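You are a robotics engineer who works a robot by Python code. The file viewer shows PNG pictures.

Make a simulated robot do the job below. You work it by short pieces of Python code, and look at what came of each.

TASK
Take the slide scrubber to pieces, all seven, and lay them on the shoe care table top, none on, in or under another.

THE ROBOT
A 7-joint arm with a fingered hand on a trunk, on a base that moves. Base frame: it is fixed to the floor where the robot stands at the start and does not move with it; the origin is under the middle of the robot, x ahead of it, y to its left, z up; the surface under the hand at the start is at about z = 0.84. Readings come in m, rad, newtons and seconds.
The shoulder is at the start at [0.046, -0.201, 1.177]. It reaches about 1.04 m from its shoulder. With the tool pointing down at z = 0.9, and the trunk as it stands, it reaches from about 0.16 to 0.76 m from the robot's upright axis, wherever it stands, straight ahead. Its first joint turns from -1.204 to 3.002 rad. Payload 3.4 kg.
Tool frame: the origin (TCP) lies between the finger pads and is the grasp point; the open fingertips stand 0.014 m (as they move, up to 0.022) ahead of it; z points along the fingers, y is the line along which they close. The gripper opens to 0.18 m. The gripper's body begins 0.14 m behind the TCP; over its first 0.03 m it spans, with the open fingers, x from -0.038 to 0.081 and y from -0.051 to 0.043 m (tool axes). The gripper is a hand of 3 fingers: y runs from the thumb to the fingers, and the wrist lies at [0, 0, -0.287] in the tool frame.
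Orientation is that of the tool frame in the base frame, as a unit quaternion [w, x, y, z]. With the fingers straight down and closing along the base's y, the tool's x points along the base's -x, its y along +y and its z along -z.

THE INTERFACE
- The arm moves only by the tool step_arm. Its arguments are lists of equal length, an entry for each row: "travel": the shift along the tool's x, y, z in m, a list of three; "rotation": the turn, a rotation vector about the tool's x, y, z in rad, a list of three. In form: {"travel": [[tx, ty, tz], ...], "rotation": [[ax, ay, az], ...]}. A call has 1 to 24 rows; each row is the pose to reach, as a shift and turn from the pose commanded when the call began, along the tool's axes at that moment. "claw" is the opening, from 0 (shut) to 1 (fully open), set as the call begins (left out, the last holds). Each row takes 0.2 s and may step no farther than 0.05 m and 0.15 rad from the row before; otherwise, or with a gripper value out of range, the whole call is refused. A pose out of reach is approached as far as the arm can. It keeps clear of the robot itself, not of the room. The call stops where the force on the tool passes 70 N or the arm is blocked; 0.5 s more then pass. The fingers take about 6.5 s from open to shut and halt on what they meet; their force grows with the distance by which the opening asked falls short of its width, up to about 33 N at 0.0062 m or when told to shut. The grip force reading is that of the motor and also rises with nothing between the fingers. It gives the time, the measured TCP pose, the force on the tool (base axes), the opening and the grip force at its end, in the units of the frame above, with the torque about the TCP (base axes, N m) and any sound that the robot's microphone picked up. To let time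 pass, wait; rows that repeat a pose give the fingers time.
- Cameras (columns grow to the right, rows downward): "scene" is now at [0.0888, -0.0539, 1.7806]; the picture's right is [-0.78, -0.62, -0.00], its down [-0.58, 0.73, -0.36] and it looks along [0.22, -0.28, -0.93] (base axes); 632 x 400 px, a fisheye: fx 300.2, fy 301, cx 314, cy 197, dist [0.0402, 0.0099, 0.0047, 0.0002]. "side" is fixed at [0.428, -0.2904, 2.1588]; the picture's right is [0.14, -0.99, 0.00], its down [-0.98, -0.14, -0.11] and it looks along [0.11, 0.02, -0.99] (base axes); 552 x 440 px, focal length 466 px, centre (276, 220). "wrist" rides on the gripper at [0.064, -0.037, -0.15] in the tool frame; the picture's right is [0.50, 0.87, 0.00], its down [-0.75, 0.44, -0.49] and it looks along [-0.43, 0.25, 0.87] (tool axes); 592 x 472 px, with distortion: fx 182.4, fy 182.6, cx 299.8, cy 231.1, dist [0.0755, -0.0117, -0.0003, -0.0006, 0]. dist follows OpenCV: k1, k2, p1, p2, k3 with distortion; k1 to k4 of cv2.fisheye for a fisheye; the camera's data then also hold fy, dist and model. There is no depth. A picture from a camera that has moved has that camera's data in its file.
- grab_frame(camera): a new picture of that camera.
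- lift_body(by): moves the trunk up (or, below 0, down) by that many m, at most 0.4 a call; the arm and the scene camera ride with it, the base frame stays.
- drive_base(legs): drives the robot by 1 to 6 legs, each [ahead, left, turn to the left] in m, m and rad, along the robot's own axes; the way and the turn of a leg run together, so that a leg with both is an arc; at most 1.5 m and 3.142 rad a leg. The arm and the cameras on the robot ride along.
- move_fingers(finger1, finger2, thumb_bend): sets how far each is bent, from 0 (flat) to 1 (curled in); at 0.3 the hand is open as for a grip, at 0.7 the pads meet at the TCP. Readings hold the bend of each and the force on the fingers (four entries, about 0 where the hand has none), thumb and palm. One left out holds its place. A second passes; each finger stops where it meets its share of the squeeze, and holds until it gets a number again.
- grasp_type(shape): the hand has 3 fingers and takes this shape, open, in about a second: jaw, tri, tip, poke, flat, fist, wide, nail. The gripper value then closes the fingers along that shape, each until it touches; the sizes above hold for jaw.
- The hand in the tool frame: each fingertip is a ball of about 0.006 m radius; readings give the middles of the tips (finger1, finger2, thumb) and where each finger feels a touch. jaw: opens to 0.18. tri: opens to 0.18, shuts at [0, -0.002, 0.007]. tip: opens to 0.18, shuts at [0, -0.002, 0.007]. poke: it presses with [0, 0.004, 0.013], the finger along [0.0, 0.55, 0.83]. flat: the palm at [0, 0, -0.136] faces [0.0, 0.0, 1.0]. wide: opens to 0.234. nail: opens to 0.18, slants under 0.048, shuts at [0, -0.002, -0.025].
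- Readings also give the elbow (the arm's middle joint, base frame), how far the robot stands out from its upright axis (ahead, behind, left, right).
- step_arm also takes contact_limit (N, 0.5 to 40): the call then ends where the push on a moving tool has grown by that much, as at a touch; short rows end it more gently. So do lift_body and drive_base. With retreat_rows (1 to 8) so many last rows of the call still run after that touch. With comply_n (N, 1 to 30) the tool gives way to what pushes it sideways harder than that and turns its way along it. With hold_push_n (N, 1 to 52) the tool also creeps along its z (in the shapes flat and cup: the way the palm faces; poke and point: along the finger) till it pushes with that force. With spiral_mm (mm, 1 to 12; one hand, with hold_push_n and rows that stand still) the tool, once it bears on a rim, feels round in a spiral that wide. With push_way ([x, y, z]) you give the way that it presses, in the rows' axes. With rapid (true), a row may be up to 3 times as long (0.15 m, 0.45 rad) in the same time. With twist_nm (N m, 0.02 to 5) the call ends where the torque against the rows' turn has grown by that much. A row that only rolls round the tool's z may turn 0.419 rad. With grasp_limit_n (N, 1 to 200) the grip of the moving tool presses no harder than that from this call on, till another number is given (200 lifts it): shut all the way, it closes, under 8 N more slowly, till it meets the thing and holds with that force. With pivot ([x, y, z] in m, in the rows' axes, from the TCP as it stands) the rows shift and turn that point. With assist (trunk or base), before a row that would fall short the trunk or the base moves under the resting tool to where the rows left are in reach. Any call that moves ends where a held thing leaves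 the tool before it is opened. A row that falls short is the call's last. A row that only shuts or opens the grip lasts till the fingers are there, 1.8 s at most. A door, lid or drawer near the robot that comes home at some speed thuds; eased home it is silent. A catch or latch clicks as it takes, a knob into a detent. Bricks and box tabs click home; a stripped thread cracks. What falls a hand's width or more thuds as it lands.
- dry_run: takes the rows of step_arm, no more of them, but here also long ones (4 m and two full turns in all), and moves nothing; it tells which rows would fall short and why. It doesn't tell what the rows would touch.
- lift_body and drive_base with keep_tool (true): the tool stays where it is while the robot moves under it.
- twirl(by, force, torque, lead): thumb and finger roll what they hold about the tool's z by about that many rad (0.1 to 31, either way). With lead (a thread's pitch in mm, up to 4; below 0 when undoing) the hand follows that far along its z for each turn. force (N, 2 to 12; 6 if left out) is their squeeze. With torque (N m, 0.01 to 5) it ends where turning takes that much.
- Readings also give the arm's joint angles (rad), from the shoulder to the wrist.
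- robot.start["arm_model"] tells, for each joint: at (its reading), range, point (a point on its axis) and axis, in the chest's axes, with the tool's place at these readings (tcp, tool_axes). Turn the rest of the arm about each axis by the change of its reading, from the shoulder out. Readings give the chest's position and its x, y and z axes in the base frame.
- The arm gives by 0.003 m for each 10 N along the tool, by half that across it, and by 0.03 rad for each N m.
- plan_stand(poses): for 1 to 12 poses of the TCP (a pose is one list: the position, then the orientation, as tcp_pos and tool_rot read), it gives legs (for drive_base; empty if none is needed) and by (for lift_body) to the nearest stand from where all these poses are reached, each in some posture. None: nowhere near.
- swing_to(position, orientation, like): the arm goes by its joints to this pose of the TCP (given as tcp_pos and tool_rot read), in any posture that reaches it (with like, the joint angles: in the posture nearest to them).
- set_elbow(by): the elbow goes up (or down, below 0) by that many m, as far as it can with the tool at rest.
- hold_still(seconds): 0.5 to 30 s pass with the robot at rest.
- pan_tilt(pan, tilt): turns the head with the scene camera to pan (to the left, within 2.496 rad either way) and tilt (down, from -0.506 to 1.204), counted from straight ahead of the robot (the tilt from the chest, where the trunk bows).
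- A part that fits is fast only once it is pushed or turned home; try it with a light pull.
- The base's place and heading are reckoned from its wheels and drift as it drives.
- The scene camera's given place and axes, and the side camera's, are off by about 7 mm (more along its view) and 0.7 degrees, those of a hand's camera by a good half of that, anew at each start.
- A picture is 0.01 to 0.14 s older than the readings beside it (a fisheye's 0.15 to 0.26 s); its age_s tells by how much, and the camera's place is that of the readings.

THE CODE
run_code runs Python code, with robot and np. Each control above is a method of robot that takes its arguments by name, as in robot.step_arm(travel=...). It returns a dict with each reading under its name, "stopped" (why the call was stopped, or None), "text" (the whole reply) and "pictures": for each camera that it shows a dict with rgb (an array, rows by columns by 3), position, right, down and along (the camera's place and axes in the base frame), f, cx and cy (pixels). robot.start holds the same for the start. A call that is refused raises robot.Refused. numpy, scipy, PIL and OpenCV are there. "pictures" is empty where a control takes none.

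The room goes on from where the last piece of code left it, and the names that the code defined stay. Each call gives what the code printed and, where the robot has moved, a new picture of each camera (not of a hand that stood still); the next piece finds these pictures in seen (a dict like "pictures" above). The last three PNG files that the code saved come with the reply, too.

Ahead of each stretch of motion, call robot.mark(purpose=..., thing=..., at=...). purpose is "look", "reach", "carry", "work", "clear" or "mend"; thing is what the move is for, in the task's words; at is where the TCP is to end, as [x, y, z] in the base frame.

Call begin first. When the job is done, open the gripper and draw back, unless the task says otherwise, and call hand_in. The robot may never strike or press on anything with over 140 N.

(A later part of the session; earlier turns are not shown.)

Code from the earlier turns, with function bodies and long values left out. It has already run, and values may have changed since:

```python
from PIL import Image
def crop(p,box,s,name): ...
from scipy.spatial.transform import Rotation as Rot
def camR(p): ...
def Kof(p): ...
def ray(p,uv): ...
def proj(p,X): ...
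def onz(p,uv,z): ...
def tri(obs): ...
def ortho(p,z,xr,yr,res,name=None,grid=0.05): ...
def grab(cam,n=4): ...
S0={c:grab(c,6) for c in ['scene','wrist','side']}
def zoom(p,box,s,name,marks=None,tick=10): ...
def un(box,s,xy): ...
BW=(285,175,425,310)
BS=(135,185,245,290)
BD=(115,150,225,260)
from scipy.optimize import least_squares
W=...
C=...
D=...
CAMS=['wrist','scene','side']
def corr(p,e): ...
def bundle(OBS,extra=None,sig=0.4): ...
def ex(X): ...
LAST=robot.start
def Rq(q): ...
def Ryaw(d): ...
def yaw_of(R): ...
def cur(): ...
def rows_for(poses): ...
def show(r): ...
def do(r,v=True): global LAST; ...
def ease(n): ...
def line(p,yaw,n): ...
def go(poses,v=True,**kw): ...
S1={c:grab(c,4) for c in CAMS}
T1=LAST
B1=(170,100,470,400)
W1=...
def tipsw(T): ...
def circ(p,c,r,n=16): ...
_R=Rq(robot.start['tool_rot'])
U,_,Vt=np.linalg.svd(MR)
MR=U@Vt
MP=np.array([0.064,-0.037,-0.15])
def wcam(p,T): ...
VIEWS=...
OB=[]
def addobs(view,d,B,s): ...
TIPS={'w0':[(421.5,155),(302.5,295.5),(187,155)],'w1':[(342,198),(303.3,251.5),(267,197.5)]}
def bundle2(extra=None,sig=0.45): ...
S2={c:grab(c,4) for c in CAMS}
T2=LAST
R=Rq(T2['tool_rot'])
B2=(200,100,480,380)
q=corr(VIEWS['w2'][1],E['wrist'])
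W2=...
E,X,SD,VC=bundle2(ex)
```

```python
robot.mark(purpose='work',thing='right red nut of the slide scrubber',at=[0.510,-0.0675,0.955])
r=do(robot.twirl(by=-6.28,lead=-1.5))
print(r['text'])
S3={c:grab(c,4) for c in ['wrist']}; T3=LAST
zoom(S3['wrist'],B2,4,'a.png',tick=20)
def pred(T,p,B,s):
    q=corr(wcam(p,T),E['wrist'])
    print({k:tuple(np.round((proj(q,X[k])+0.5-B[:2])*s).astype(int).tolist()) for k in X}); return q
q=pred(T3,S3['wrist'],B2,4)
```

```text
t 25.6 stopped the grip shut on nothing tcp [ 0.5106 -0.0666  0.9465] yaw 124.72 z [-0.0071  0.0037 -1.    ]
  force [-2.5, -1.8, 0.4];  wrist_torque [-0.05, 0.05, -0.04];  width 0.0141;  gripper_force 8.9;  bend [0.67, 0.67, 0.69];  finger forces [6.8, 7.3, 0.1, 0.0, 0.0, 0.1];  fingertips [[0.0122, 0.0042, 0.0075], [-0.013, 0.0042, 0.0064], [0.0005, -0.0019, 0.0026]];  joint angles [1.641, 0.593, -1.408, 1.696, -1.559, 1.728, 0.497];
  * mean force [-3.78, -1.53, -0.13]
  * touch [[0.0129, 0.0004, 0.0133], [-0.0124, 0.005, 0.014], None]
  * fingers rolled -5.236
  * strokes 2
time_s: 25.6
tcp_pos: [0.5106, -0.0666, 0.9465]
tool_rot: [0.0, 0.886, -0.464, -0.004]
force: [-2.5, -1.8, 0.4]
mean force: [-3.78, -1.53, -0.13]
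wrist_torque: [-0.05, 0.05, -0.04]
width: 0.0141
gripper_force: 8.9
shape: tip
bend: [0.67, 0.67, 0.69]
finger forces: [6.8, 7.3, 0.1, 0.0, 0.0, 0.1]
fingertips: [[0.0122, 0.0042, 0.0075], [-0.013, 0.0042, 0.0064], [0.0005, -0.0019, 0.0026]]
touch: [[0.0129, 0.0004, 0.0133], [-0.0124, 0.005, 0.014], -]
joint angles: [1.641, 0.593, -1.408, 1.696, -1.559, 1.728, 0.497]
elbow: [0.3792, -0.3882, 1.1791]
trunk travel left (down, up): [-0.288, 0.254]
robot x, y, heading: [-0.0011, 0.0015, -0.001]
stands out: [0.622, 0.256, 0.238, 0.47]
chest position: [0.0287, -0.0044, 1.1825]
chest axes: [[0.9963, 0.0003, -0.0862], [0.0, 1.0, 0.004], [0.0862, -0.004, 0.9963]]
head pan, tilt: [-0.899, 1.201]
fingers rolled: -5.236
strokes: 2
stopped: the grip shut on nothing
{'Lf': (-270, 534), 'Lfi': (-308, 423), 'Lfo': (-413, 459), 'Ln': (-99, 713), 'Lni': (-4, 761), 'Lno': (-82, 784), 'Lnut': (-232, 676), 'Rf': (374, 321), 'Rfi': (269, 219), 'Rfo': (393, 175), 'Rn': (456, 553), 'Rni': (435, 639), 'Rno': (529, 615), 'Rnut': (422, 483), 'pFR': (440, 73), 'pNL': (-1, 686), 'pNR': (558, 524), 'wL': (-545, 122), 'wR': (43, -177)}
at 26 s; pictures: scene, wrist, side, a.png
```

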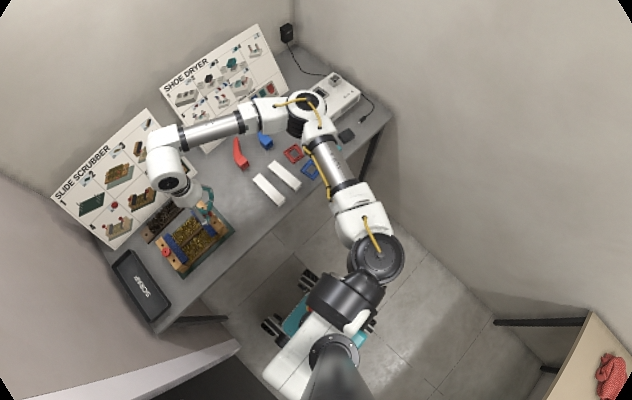

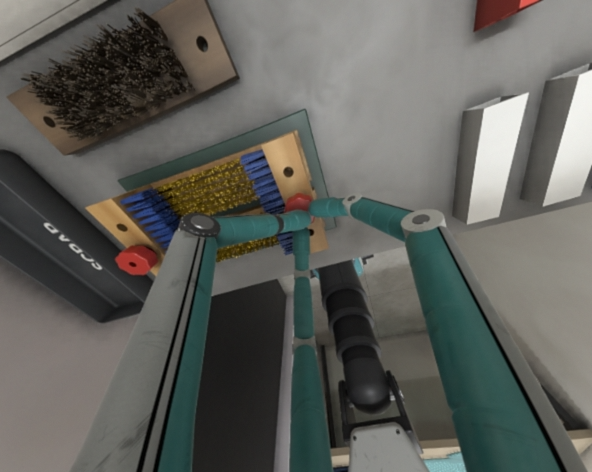

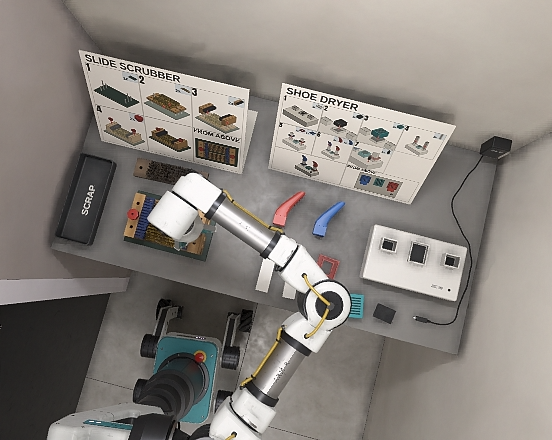

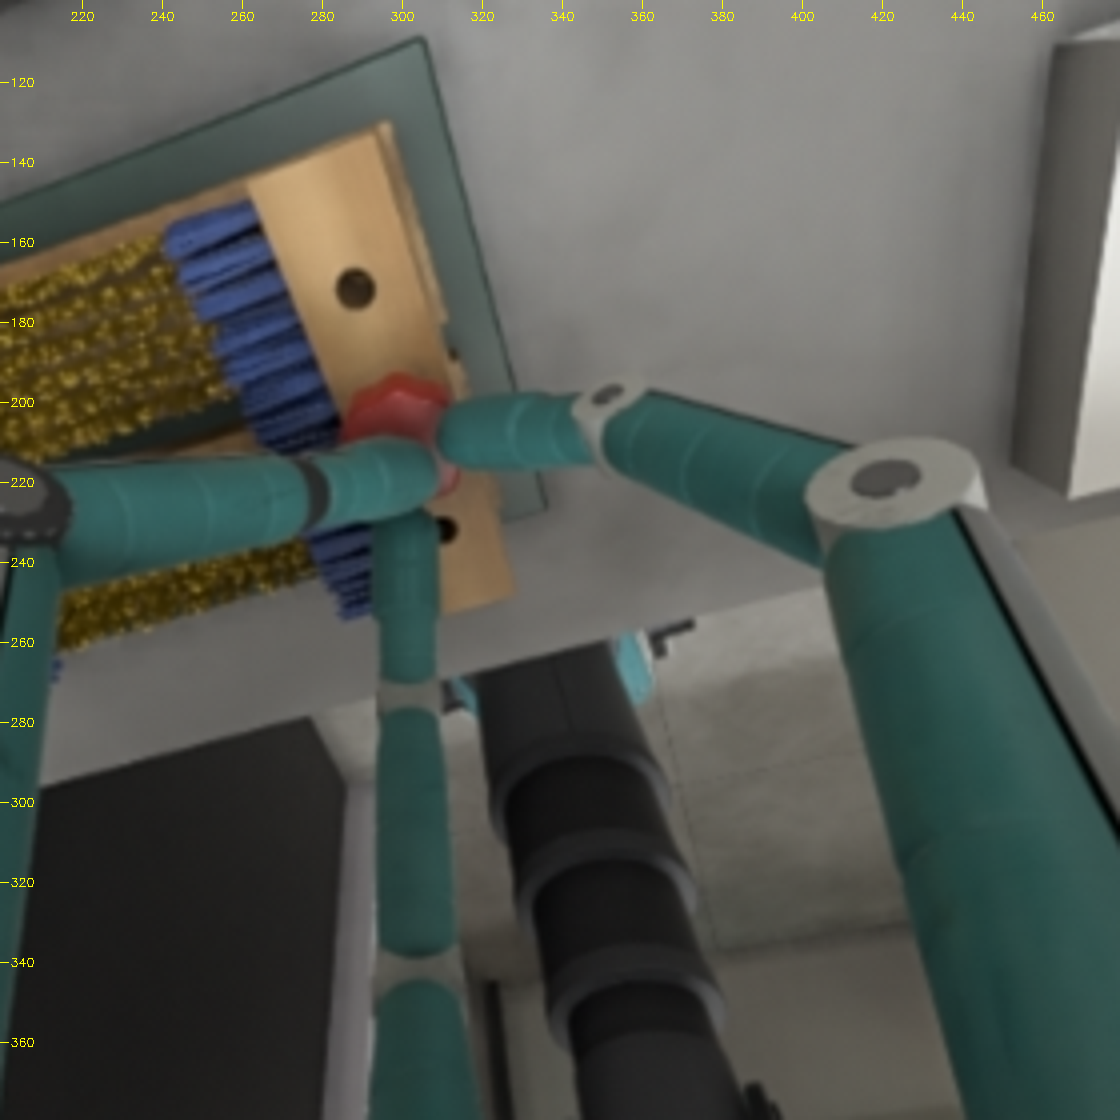

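```python
S3={c:grab(c,4) for c in CAMS}
zoom(S3['wrist'],(0,0,350,290),4,'a.png',tick=20)
a=np.concatenate([np.array(Image.fromarray(S['scene']['rgb']).crop(BS).resize((770,735),Image.BICUBIC)) for S in (S2,S3)],1); Image.fromarray(a).save('b.png')
q=corr(wcam(S3['wrist'],T3),E['wrist'])
zoom(S3['wrist'],(260,170,350,260),12,'c.png',marks=np.concatenate([circ(q,c,0.006) for c in tipsw(T3)]))
for S,T in [(S0,robot.start),(S1,T1),(S2,T2),(S3,T3)]:
    R=Rq(T['tool_rot']); print(R.inv().apply(S['wrist']['position']-T['tcp_pos']), R.inv().apply(S['wrist']['along']), S['scene']['position'])
```

```text
[ 0.0641 -0.0397 -0.1524] [-0.4254  0.2454  0.8711] [ 0.0888 -0.0539  1.7806]
[ 0.0634 -0.0389 -0.1499] [-0.4267  0.2456  0.8704] [ 0.0866 -0.0524  1.7841]
[ 0.062  -0.0357 -0.1503] [-0.4254  0.2445  0.8715] [ 0.0867 -0.0523  1.7841]
[ 0.0666 -0.0379 -0.1493] [-0.4255  0.2437  0.8715] [ 0.0851 -0.0571  1.784 ]
at 26 s; pictures: a.png, b.png, c.png
```

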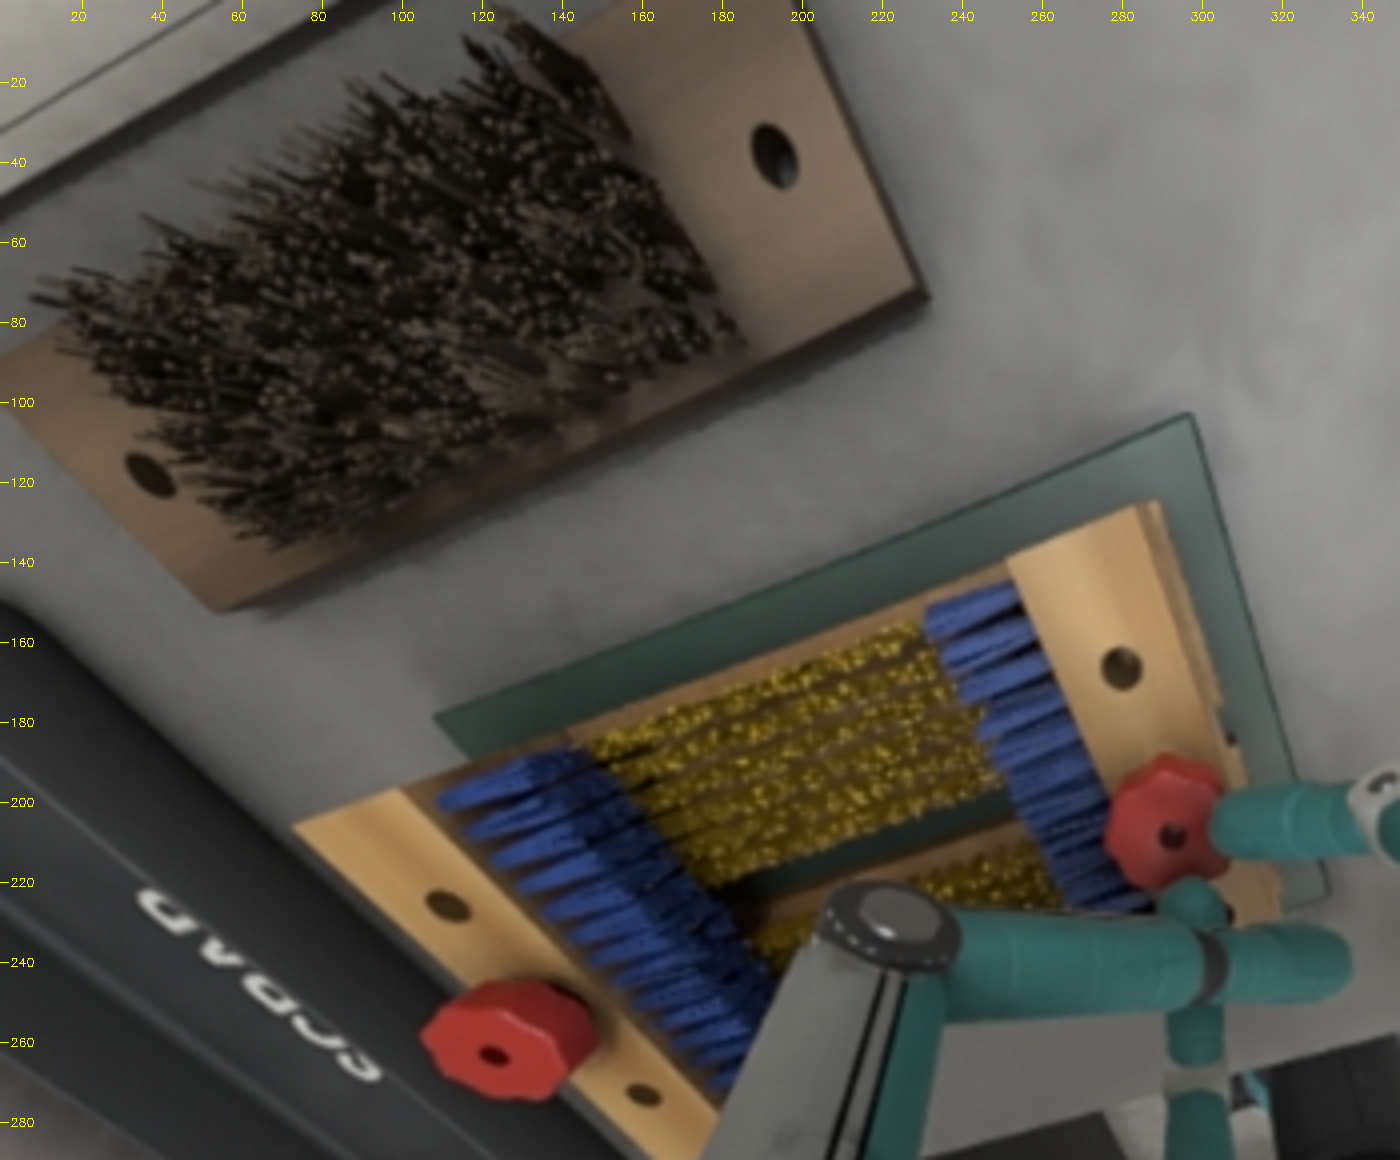

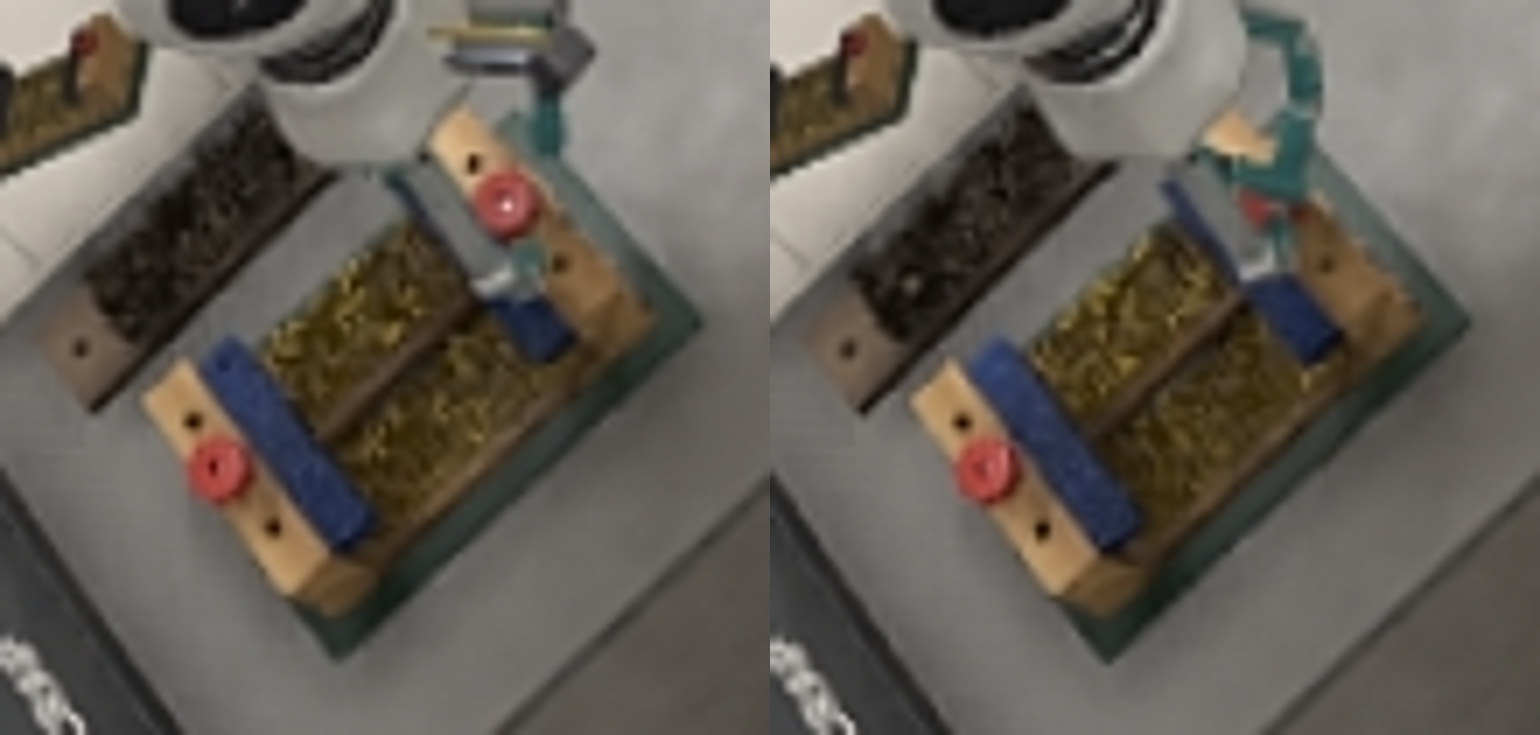

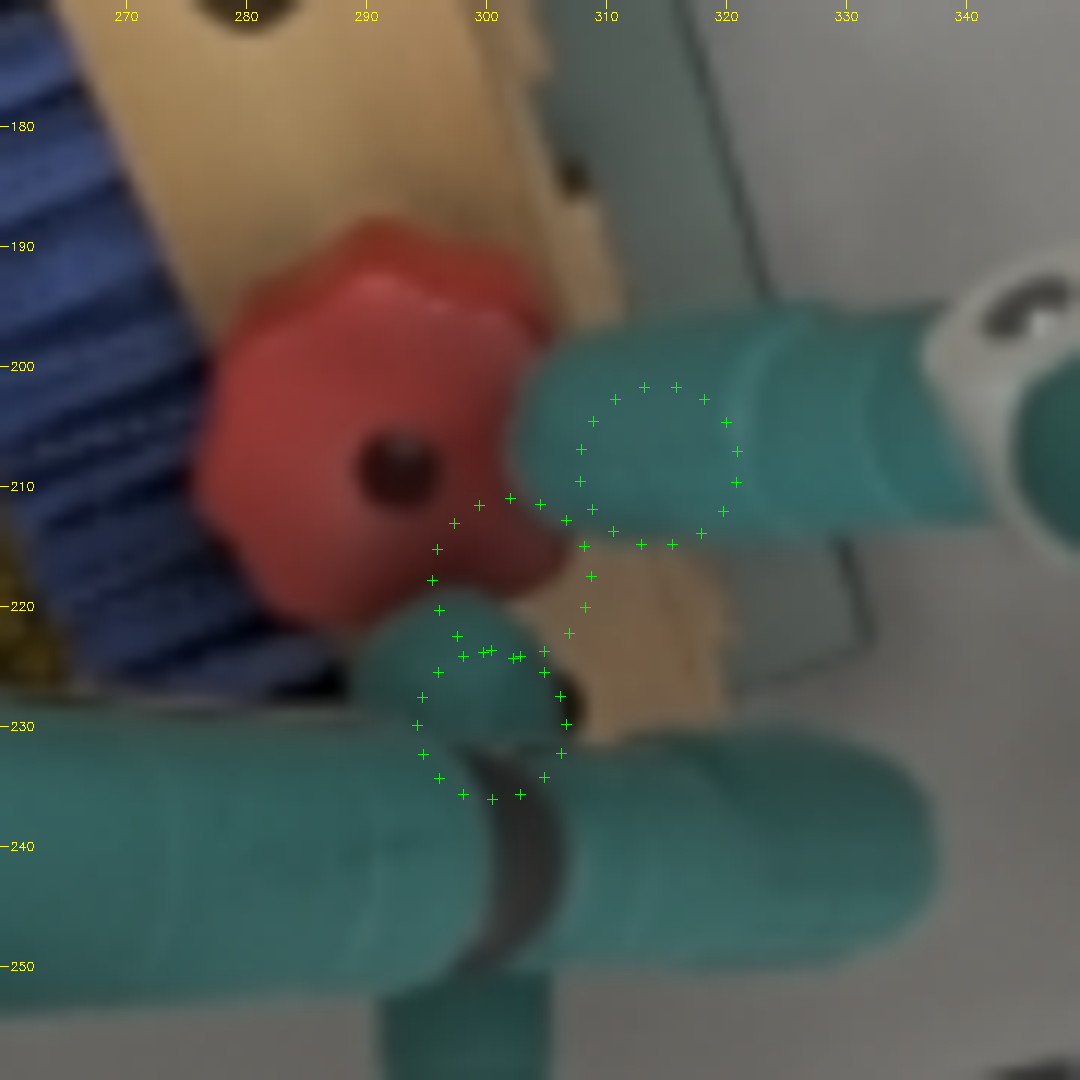

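```python
r=robot.grab_frame(camera='wrist'); print(r['text']); print(r.keys()); print({k:v for k,v in r['pictures']['wrist'].items() if k!='rgb'})
r=robot.dry_run(travel=[[0,0,0]],rotation=[[0,0,0]]); print(r['text']); print(r.keys())
```

```text
taken
dict_keys(['stopped', 'text', 'taken', 'pictures'])
{'position': array([ 0.5807, -0.1003,  1.0952]), 'right': array([-0.4294, -0.903 , -0.0008]), 'down': array([-0.7837,  0.3723,  0.4973]), 'along': array([-0.4488,  0.2142, -0.8676]), 'f': 182.4, 'cx': 299.8, 'cy': 231.1, 'fy': 182.6, 'dist': array([ 0.0755, -0.0117, -0.0003, -0.0006,  0.    ]), 'model': 'radial', 'age_s': 0.078}
every row is in reach
fingertips at the last pose, as now bent (base frame): [[0.511, -0.046, 0.954], [0.542, -0.071, 0.962], [0.491, -0.079, 0.96]]
dict_keys(['stopped', 'text', 'every row is in reach', 'fingertips at the last pose, as now bent (base frame)', 'pictures'])
at 26 s; pictures: scene, wrist, side
```

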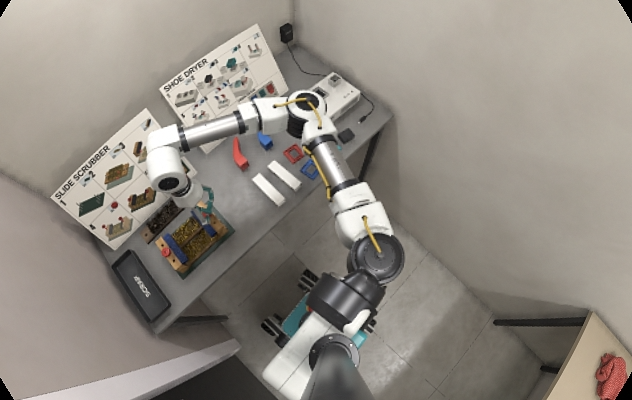

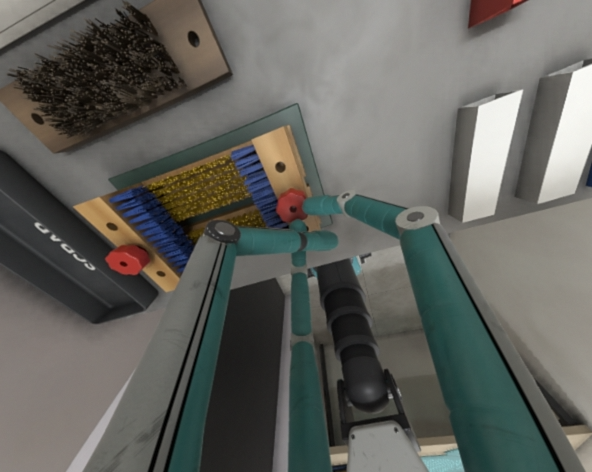

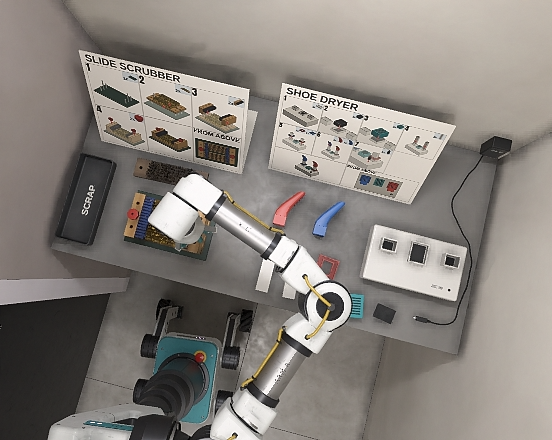

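```python
robot.mark(purpose='mend',thing='right red nut of the slide scrubber',at=[0.510,-0.067,0.949])
r=do(robot.step_arm(travel=[[0,0,-0.003]],rotation=[[0,0,0]],claw=0.29))
S4={c:grab(c,4) for c in CAMS}; T4=LAST
R=Rq(T4['tool_rot']); print(R.inv().apply(S4['wrist']['position']-T4['tcp_pos']))
B4=(0,0,350,290)
zoom(S4['wrist'],B4,4,'a.png',tick=20)
q=pred(T4,S4['wrist'],B4,4)
```

```text
t 27.1 stopped None tcp [ 0.5136 -0.0645  0.9502] yaw 124.72 z [-0.0053  0.0028 -1.    ]
  force [-0.7, 0.2, -0.4];  wrist_torque [-0.01, 0.0, 0.0];  width 0.0442;  gripper_force 0.0;  bend [0.59, 0.59, 0.61];  finger forces [0.0, 0.0, 0.0, 0.1, 0.0, 0.1];  fingertips [[0.0271, 0.0159, 0.0074], [-0.0269, 0.0143, 0.0072], [0.0003, -0.0266, 0.0066]];  joint angles [1.644, 0.592, -1.407, 1.695, -1.559, 1.73, 0.496];
  * joints allow a turn about the tool's z of [2.443, -3.491]
[ 0.0628 -0.0373 -0.1494]
{'Lf': (558, 933), 'Lfi': (524, 825), 'Lfo': (421, 860), 'Ln': (721, 1109), 'Lni': (813, 1156), 'Lno': (737, 1179), 'Lnut': (595, 1072), 'Rf': (1189, 725), 'Rfi': (1087, 627), 'Rfo': (1209, 584), 'Rn': (1266, 952), 'Rni': (1245, 1037), 'Rno': (1337, 1012), 'Rnut': (1235, 883), 'pFR': (1251, 482), 'pNL': (812, 1083), 'pNR': (1364, 924), 'wL': (290, 532), 'wR': (867, 241)}
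at 27 s; pictures: scene, wrist, side, a.png
```

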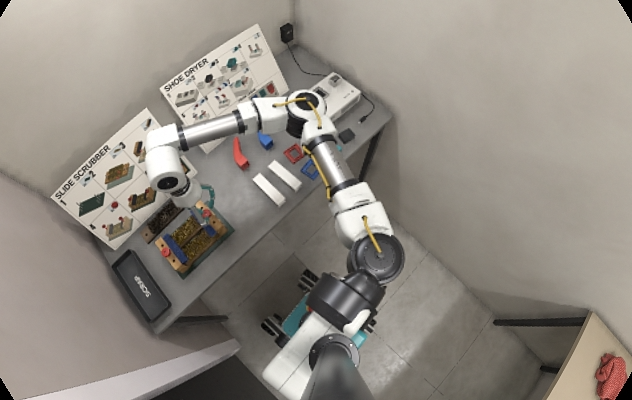

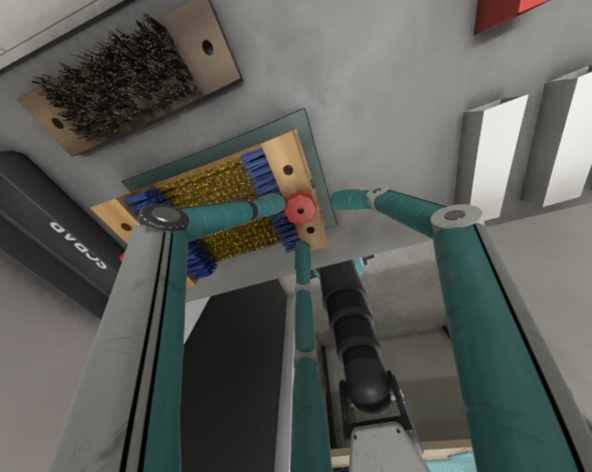

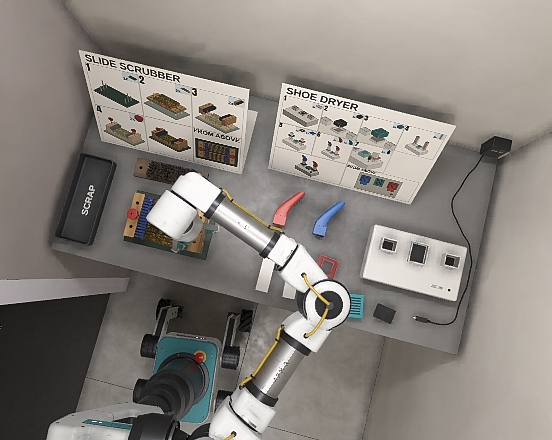

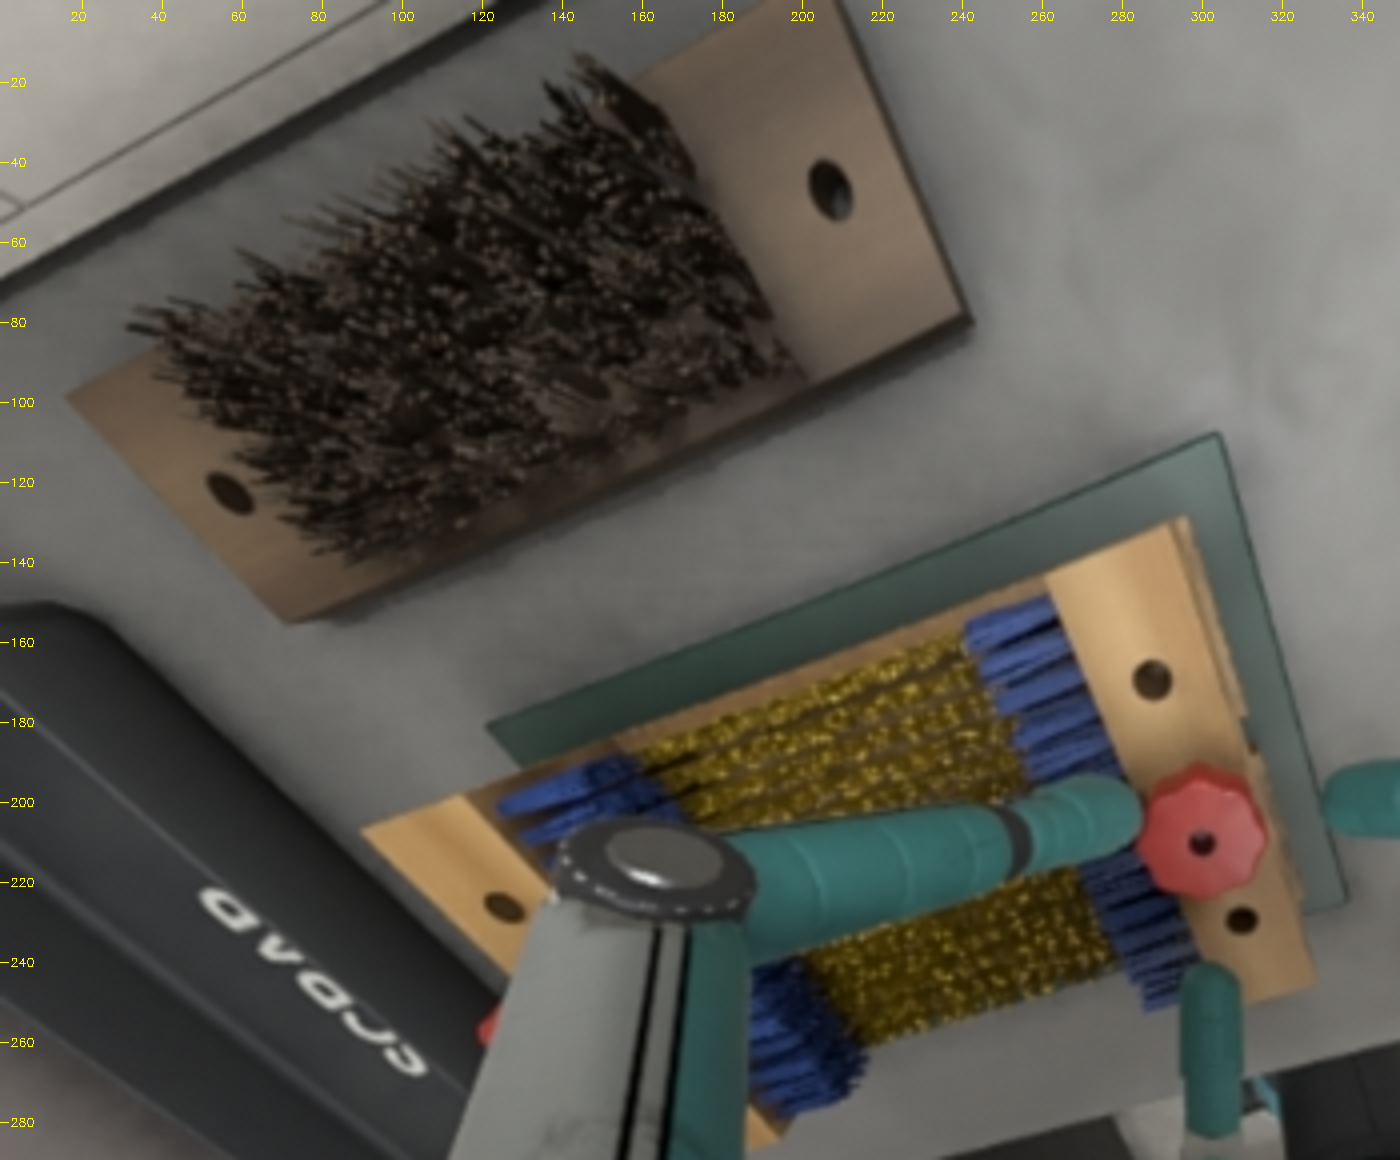

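```python
def wcam(p,T):
    q=dict(p); R=Rq(T['tool_rot']); q['position']=0.5*(np.array(T['tcp_pos'])+R.apply(MP))+0.5*p['position']
    Rm=Rot.concatenate([Rot.from_matrix(R.as_matrix()@MR),Rot.from_matrix(camR(p))]).mean()
    q['right'],q['down'],q['along']=Rm.as_matrix().T
    Rt=Rm*Rot.from_matrix(MR).inv(); qq=Rt.as_quat()
    q['T']=dict(tcp_pos=q['position']-Rt.apply(MP),tool_rot=[qq[3],*qq[:3]],fingertips=T['fingertips']); return q
VIEWS.update(w0=('wrist',wcam(S0['wrist'],robot.start)),w1=('wrist',wcam(S1['wrist'],T1)),w2=('wrist',wcam(S2['wrist'],T2)),w4=('wrist',wcam(S4['wrist'],T4)))
W4=dict(Rf=(1152,679),Rn=(1241,920),Lf=(504,907),wR=(830,190),wL=(231,493),pNR=(1349,901),pFR=(1219,432),Rno=(1316,982),Rfo=(1169,522),Rfi=(1043,577),Lfi=(464,794),Lfo=(360,832))
addobs('w4',W4,B4,4)
def bundle2(extra=None,sig=0.45,wp=(.006,.012),tipsig=0.005,vn=.0013):
    names=sorted({o[1] for o in OB}); names=[n for n in names if sum(o[1]==n for o in OB)>=2]
    X0=np.array([tri([(VIEWS[o[0]][1],o[2]) for o in OB if o[1]==n])[0] for n in names])
    vs=list(VIEWS); nv=len(vs); o0=18+6*nv
    pri={'wrist':[wp[0]]*3+[wp[1]]*3,'scene':[.006,.006,.012]+[.01]*3,'side':[.006,.006,.012]+[.01]*3}
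    idx={v:[(names.index(k),uv) for vv,k,uv in OB if vv==v and k in names] for v in vs}
    def f(x):
        E={c:x[6*i:6*i+6] for i,c in enumerate(CAMS)}; XX=x[o0+4:].reshape(-1,3); r=[]
        for j,v in enumerate(vs):
            c,p=VIEWS[v]; e=x[18+6*j:24+6*j]; q=corr(p,E[c]+e)
            if idx[v]: r.append(((proj(q,XX[[i for i,_ in idx[v]]])-np.array([u for _,u in idx[v]]))/sig).ravel())
            r.append(e/([vn]*3+[.002]*3))
        for j,v in enumerate(TIPS):
            p=VIEWS[v][1];T=p['T'];t=np.array(T['fingertips']);t[:,:2]*=1+x[o0+2*j]/np.linalg.norm(t[:,:2],axis=1)[:,None];t[:,2]+=x[o0+2*j+1]
            r.append(((proj(corr(p,E['wrist']),T['tcp_pos']+Rq(T['tool_rot']).apply(t))-TIPS[v])/1.0).ravel())
        r.append(x[o0:o0+4]/tipsig)
        r+=[E[c]/pri[c] for c in CAMS]
        if extra: r.append(np.array(extra(dict(zip(names,XX)))))
        return np.concatenate(r)
    s=least_squares(f,np.r_[np.zeros(o0+4),X0.ravel()],loss='soft_l1',f_scale=2,x_scale=0.01)
    E={c:s.x[6*i:6*i+6] for i,c in enumerate(CAMS)}; X=dict(zip(names,s.x[o0+4:].reshape(-1,3)))
    sd=np.sqrt(np.diag(np.linalg.inv(s.jac.T@s.jac)))[o0+4:].reshape(-1,3)
    print('cost',s.cost,'rms',np.sqrt(np.mean(s.fun**2)),'tip offs',s.x[o0:o0+4])
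    for j,v in enumerate(vs): print(v,s.x[18+6*j:24+6*j])
    VC={v:corr(VIEWS[v][1],E[VIEWS[v][0]]+s.x[18+6*j:24+6*j]) for j,v in enumerate(vs)}
    return E,X,dict(zip(names,sd)),VC
for ts in [0.001,0.004]:
    E,X,SD,VC=bundle2(ex,tipsig=ts)
    print(E)
    for k in ['Rnut','Lnut','Rf','Rn','pNR','wR']: print(k,X[k],SD[k])
```

```text
cost 43.740049823202256 rms 0.5863214917266808 tip offs [-0.0002  0.      0.0003 -0.0002]
w0 [ 0.0004  0.0002 -0.0008 -0.0003  0.001  -0.0012]
w1 [-0.0003  0.0004  0.0003 -0.0002 -0.0002 -0.0025]
c0 [-0.0003 -0.0001 -0.     -0.      0.0004 -0.    ]
d0 [-0.0001 -0.0002 -0.     -0.      0.      0.0002]
w2 [ 0.0004  0.0004 -0.     -0.0005  0.0009  0.    ]
w4 [ 0.0014 -0.0004  0.0011  0.0009 -0.0006  0.0047]
{'wrist': array([-0.0038,  0.0004,  0.0156,  0.0068,  0.0035, -0.0008]), 'scene': array([-0.0063, -0.002 , -0.0011, -0.0006,  0.0107, -0.0009]), 'side': array([-0.0016, -0.0037, -0.0037, -0.0012,  0.0012,  0.0041])}
Rnut [ 0.515  -0.0633  0.932 ] [0.0012 0.0012 0.0033]
Lnut [0.5352 0.1122 0.9306] [0.0013 0.002  0.0022]
Rf [ 0.5489 -0.0665  0.9112] [0.0009 0.001  0.0021]
Rn [ 0.4828 -0.0591  0.9113] [0.0008 0.0009 0.0021]
pNR [ 0.4377 -0.086   0.8442] [0.0009 0.001  0.0026]
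wR [ 0.6627 -0.0399  0.8507] [0.0016 0.0013 0.0029]
cost 43.559097283868425 rms 0.5845160137785042 tip offs [-0.0003 -0.0011  0.0004 -0.0013]
w0 [ 0.0005  0.0002 -0.0007 -0.0003  0.001  -0.0012]
w1 [-0.0003  0.0004  0.0003 -0.0002 -0.0002 -0.0025]
c0 [-0.0003 -0.0001 -0.     -0.      0.0004 -0.    ]
d0 [-0.0001 -0.0002 -0.     -0.      0.      0.0002]
w2 [ 0.0004  0.0004 -0.0001 -0.0005  0.0009  0.    ]
w4 [ 0.0014 -0.0004  0.001   0.0009 -0.0006  0.0047]
{'wrist': array([-0.0038,  0.0009,  0.0149,  0.0068,  0.0035, -0.0008]), 'scene': array([-0.0064, -0.0022, -0.0015, -0.0005,  0.0106, -0.0009]), 'side': array([-0.0016, -0.0037, -0.0038, -0.0011,  0.0011,  0.0041])}
Rnut [ 0.515  -0.0633  0.9329] [0.0013 0.0012 0.0043]
Lnut [0.5352 0.1121 0.9316] [0.0013 0.002  0.0036]
Rf [ 0.5489 -0.0665  0.9122] [0.0009 0.001  0.0035]
Rn [ 0.4829 -0.0591  0.9123] [0.0009 0.001  0.0035]
pNR [ 0.4378 -0.086   0.8453] [0.001  0.001  0.0039]
wR [ 0.6626 -0.0398  0.8517] [0.0016 0.0013 0.0041]
at 27 s; pictures: none, as the robot has not moved
```

```python
E,X,SD,VC=bundle2(ex,tipsig=0.001,wp=(.012,.012))
for k in X: print(k,X[k])
MPc=MP+MR@E['wrist'][:3]; MRc=MR@Rot.from_rotvec(E['wrist'][3:]).as_matrix()
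def tcp_from_cam(q):
    Rt=Rot.from_matrix(camR(q)@MRc.T); return q['position']-Rt.apply(MPc),Rt
pt,Rt=tcp_from_cam(VC['w4']); print('visual tcp',pt,yaw_of(Rt),Rt.as_matrix()[:,2])
NR=(X['Rf']+X['Rn']+X['Rnut'])/3; NL=(X['Lf']+X['Ln']+X['Lnut'])/3
print('nut now',tri([(VC['w4'],un(B4,4,(1202,843))),(VC['w2'],un(B2,4,(419,477)))]))
tgt=np.array([NR[0],NR[1],0.930])
robot.mark(purpose='mend',thing='right red nut of the slide scrubber',at=tgt.round(4).tolist())
r=go(line(tgt+(cur()[0]-pt),124.7,6),claw=0.26,contact_limit=6)
S5={c:grab(c,3) for c in ['wrist']}; T5=LAST
B5=(220,120,380,280)
q=corr(wcam(S5['wrist'],T5),E['wrist'])
zoom(S5['wrist'],B5,6,'a.png',marks=proj(q,[X[k] for k in ['Rf','Rn','Rnut','Rfo','Rfi','Rno']]+[tcp_from_cam(q)[0]+[0,0,.002]]))
```

```text
cost 41.76622148803767 rms 0.5694316716691453 tip offs [-0.0003  0.0001  0.0003 -0.0001]
w0 [ 0.0005  0.0002 -0.0007 -0.0003  0.001  -0.0012]
w1 [-0.0003  0.0004  0.0002 -0.0002 -0.0002 -0.0025]
c0 [-0.0003 -0.0001 -0.     -0.      0.0004 -0.    ]
d0 [-0.0001 -0.0002 -0.     -0.      0.      0.0002]
w2 [ 0.0004  0.0004 -0.0001 -0.0005  0.0009  0.    ]
w4 [ 0.0013 -0.0005  0.001   0.0009 -0.0006  0.0047]
Lf [0.5679 0.1083 0.9112]
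Lfi [0.5928 0.0908 0.9112]
Lfo [0.5957 0.1188 0.9119]
Ln [0.5021 0.116  0.9111]
Lni [0.4738 0.1047 0.9111]
Lno [0.4763 0.1327 0.9112]
Lnut [0.5352 0.1123 0.9302]
Rf [ 0.5489 -0.0664  0.9108]
Rfi [ 0.577  -0.0553  0.9113]
Rfo [ 0.5742 -0.0833  0.9102]
Rn [ 0.4829 -0.059   0.9109]
Rni [ 0.4578 -0.0417  0.9111]
Rno [ 0.4546 -0.0697  0.9106]
Rnut [ 0.515  -0.0633  0.9316]
pFR [ 0.5868 -0.1023  0.8434]
pNL [0.4642 0.1515 0.8444]
pNR [ 0.4378 -0.086   0.8439]
wL [0.6775 0.136  0.85  ]
wR [ 0.6627 -0.0398  0.8503]
visual tcp [ 0.5127 -0.0648  0.9489] 124.44233036428379 [-0.006   0.0026 -1.    ]
nut now (array([ 0.5156, -0.0628,  0.9307]), [array([ 0., -0.]), array([0., 0.])])
t 28.9 stopped None tcp [ 0.5151 -0.0624  0.931 ] yaw 124.72 z [ 0. -0. -1.]
  force [-0.6, 0.0, 0.6];  wrist_torque [0.01, 0.01, 0.05];  width 0.0456;  gripper_force 0.2;  bend [0.6, 0.6, 0.6];  finger forces [0.0, 0.0, 0.0, 0.0, 0.0, 0.1];  fingertips [[0.0255, 0.0151, 0.0074], [-0.0253, 0.0151, 0.0067], [0.0002, -0.0306, 0.0072]];  joint angles [1.623, 0.586, -1.421, 1.693, -1.587, 1.709, 0.497];
  * joints allow a turn about the tool's z of [2.443, -3.491]
at 29 s; pictures: scene, wrist, side, a.png
```

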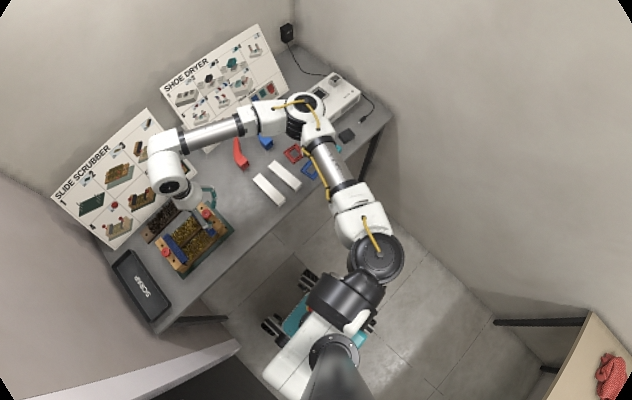

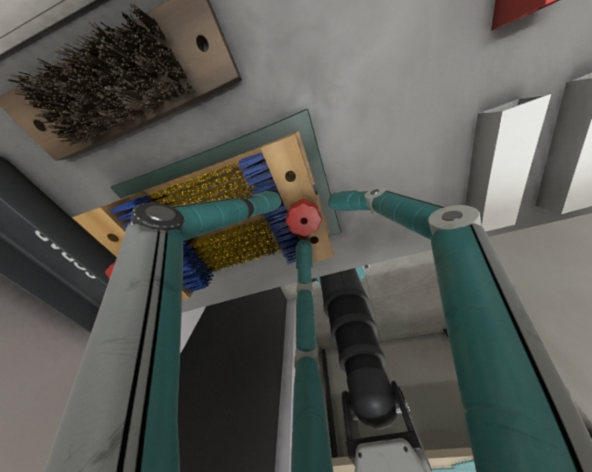

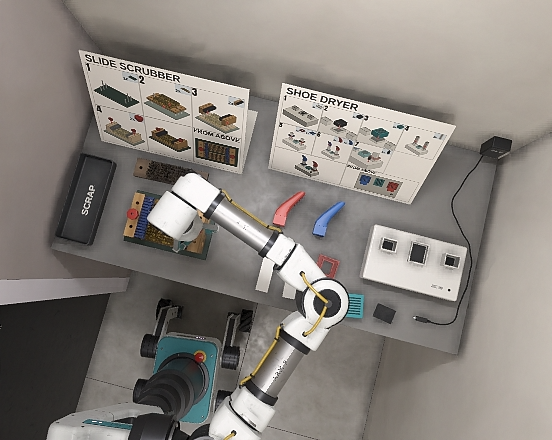

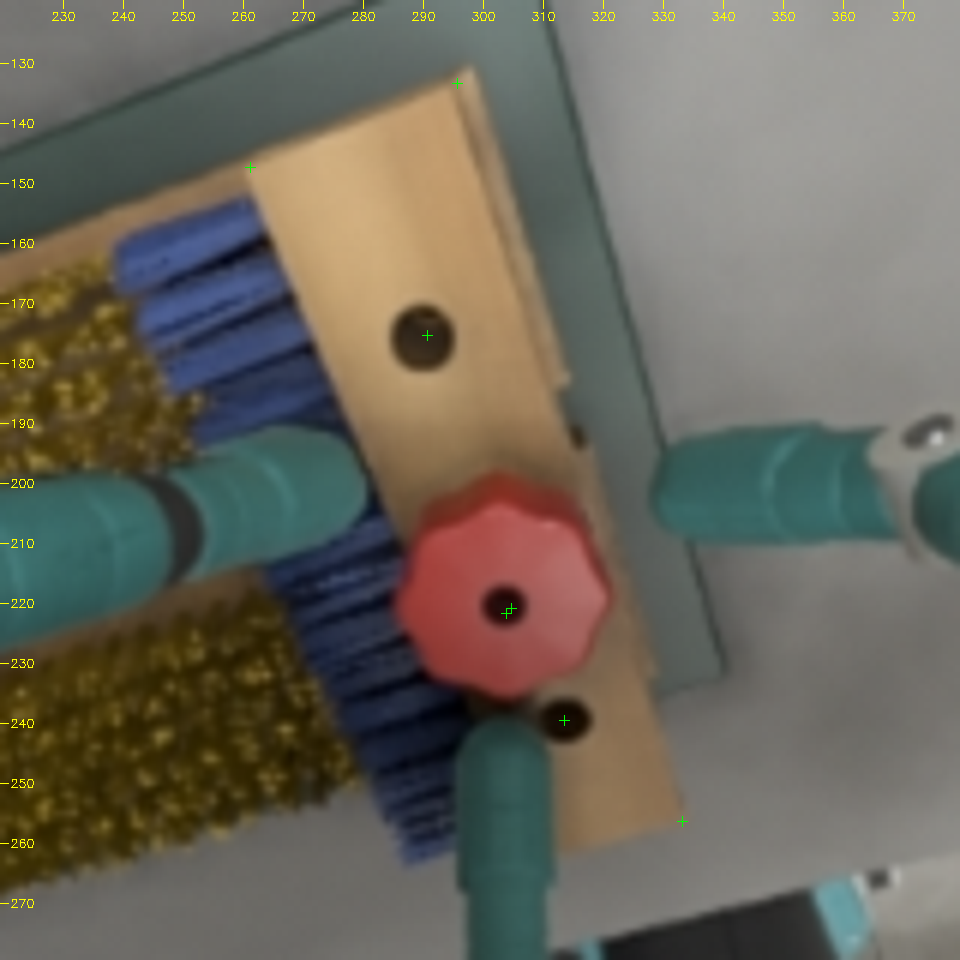

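```python
robot.mark(purpose='work',thing='right red nut of the slide scrubber',at=[0.5155,-0.063,0.94])
r=do(robot.twirl(by=-6.28,lead=-1.5))
S6={c:grab(c,3) for c in ['wrist']}; T6=LAST
q=corr(wcam(S6['wrist'],T6),E['wrist'])
zoom(S6['wrist'],B5,6,'a.png',marks=proj(q,[X[k] for k in ['Rf','Rn','Rnut','Rfo','Rfi','Rno']]))
```

```text
t 50.5 stopped None tcp [ 0.5176 -0.0613  0.9327] yaw -55.54 z [-0.0045  0.0001 -1.    ]
  force [0.0, -0.9, -0.4];  wrist_torque [-0.03, 0.02, 0.04];  width 0.0344;  gripper_force 0.1;  bend [0.62, 0.62, 0.62];  finger forces [0.0, 0.1, 0.1, 0.0, 0.0, 0.0];  fingertips [[0.0203, 0.0113, 0.0068], [-0.0206, 0.011, 0.0081], [-0.0001, -0.0233, 0.0067]];  joint angles [1.587, 0.578, -1.372, 1.681, -1.611, 1.742, -2.648];
  * mean force [0.36, -0.86, -0.44]
  * fingers rolled -6.283
  * strokes 3
at 50 s; pictures: scene, wrist, side, a.png
```

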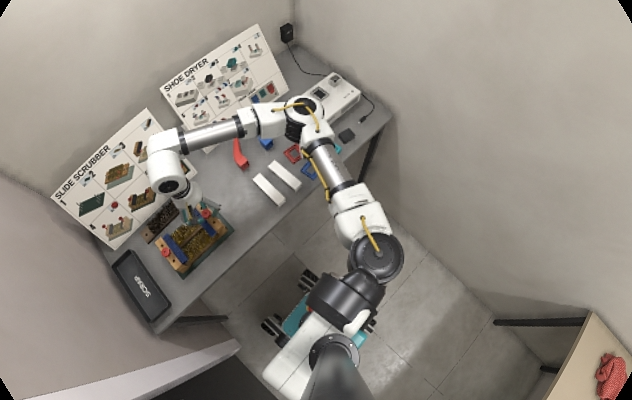

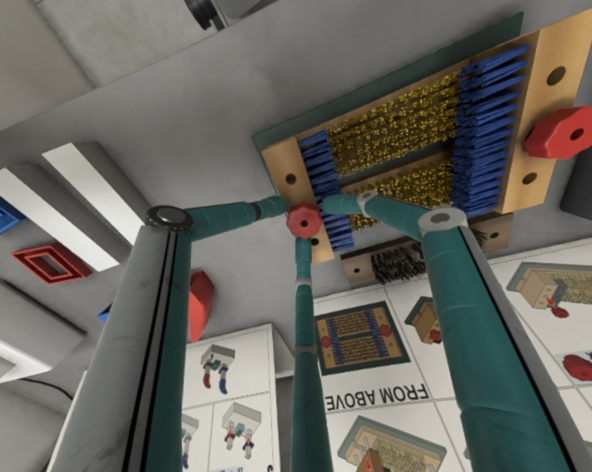

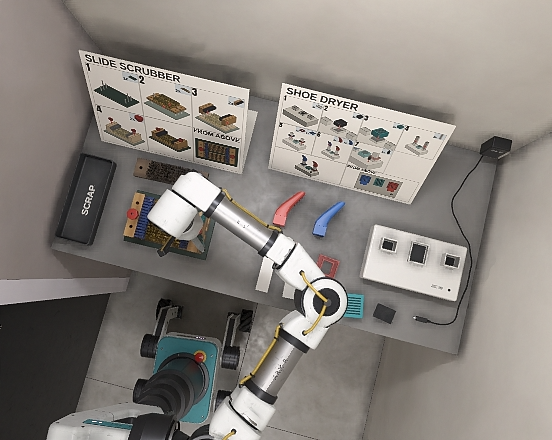

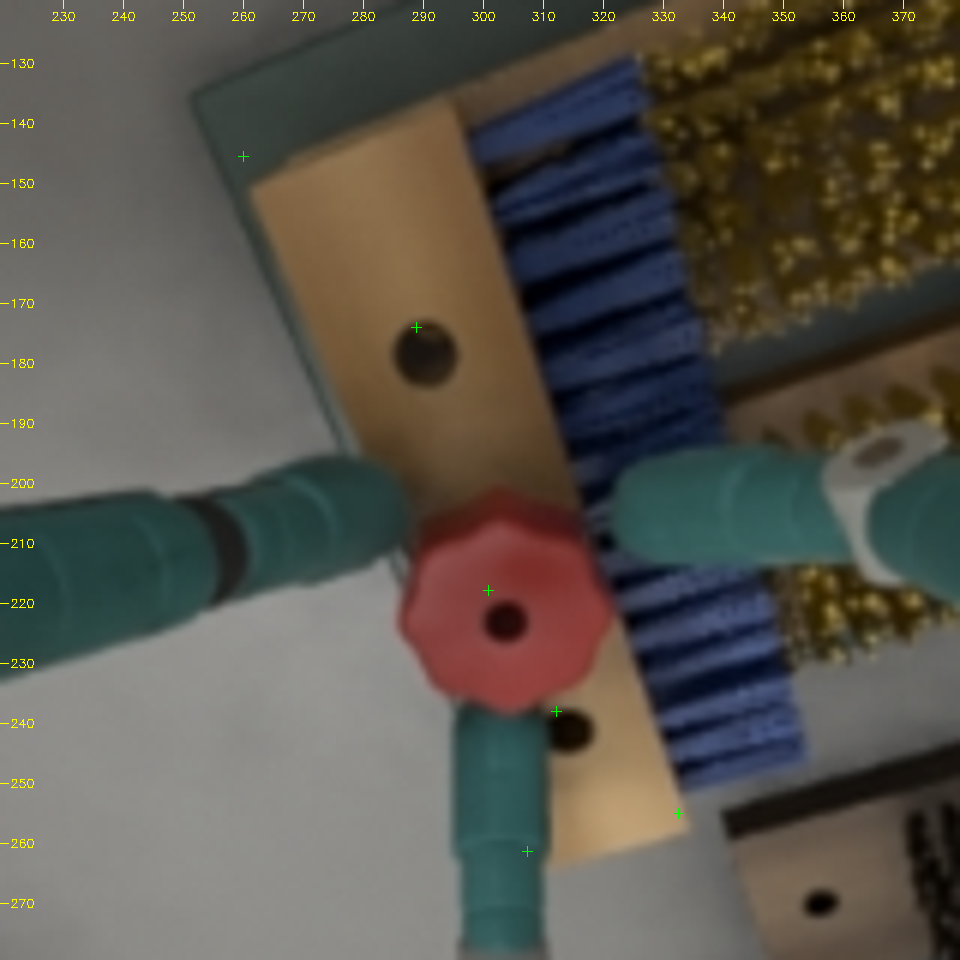

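```python
def pnp(q0,d,B,s,Xs=None,pp=(.004,.003)):
    Xs=Xs or X
    ks=list(d); U=np.array([un(B,s,d[k]) for k in ks]); PP=np.array([Xs[k] for k in ks])
    f=lambda e: np.r_[((proj(corr(q0,e),PP)-U)/0.4).ravel(),e[:3]/pp[0],e[3:]/pp[1]]
    o=least_squares(f,np.zeros(6),x_scale=0.01); print('pnp',o.x,np.sqrt(np.mean(o.fun**2))); return corr(q0,o.x)
def zaxis(q,uv,xy):
    d=ray(q,uv);o=q['position'];t=(np.array(xy)-o[:2])@d[:2]/(d[:2]@d[:2]);return o+t*d
def blob(p,uv,r):
    im=p['rgb'].astype(float)[...,0]; u,v=uv
    for it in range(3):
        yy,xx=np.mgrid[:im.shape[0],:im.shape[1]]; dd=np.hypot(xx-u,yy-v); m=dd<r
        bg=np.median(im[(dd>=r-1.5)&(dd<r)]); lo=im[m].min(); w=np.clip(((bg-im)/(bg-lo)-0.25)/0.4,0,1)*m
        u,v=(w*xx).sum()/w.sum(),(w*yy).sum()/w.sum()
    return np.array([u,v])
I=((0.5,0.5),1)
for S,T,d,n in [(S2,T2,dict(Rf=un(B2,4,(334,531)),Rn=un(B2,4,(511,345))),un(B2,4,(419,477))),(S5,T5,dict(Rf=(290,175.8),Rn=(313.5,239.5)),(303.4,220.6)),(S6,T6,dict(Rn=(290.3,178.4),Rf=(313.9,241.3)),(303.9,223.2))]:
    q=pnp(corr(wcam(S['wrist'],T),E['wrist']),d,*I)
    print(n,blob(S['wrist'],n,7),zaxis(q,n,NR[:2]),tcp_from_cam(q)[0])
B6=(230,0,592,300)
q=corr(wcam(S6['wrist'],T6),E['wrist'])
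zoom(S6['wrist'],B6,4,'a.png',marks=proj(q,[X[k] for k in X]),tick=20)
```

```text
pnp [ 0.0006  0.0005 -0.0001 -0.      0.0001  0.    ] 0.0636184718016168
[304.25 218.75] [304.3901 219.5516] [ 0.5155 -0.0628  0.9308] [ 0.5117 -0.0663  0.9456]
pnp [ 0.0005 -0.0001 -0.0005 -0.0002 -0.0006  0.0012] 0.4092345436722228
(303.4, 220.6) [303.5715 220.5744] [ 0.5156 -0.0628  0.9315] [ 0.5155 -0.0631  0.9317]
pnp [-0.0012 -0.0033 -0.0005  0.0002 -0.0007  0.0011] 0.45759721750341764
(303.9, 223.2) [303.7684 223.0858] [ 0.5158 -0.0624  0.9331] [ 0.5144 -0.0618  0.9316]
at 50 s; pictures: a.png
```

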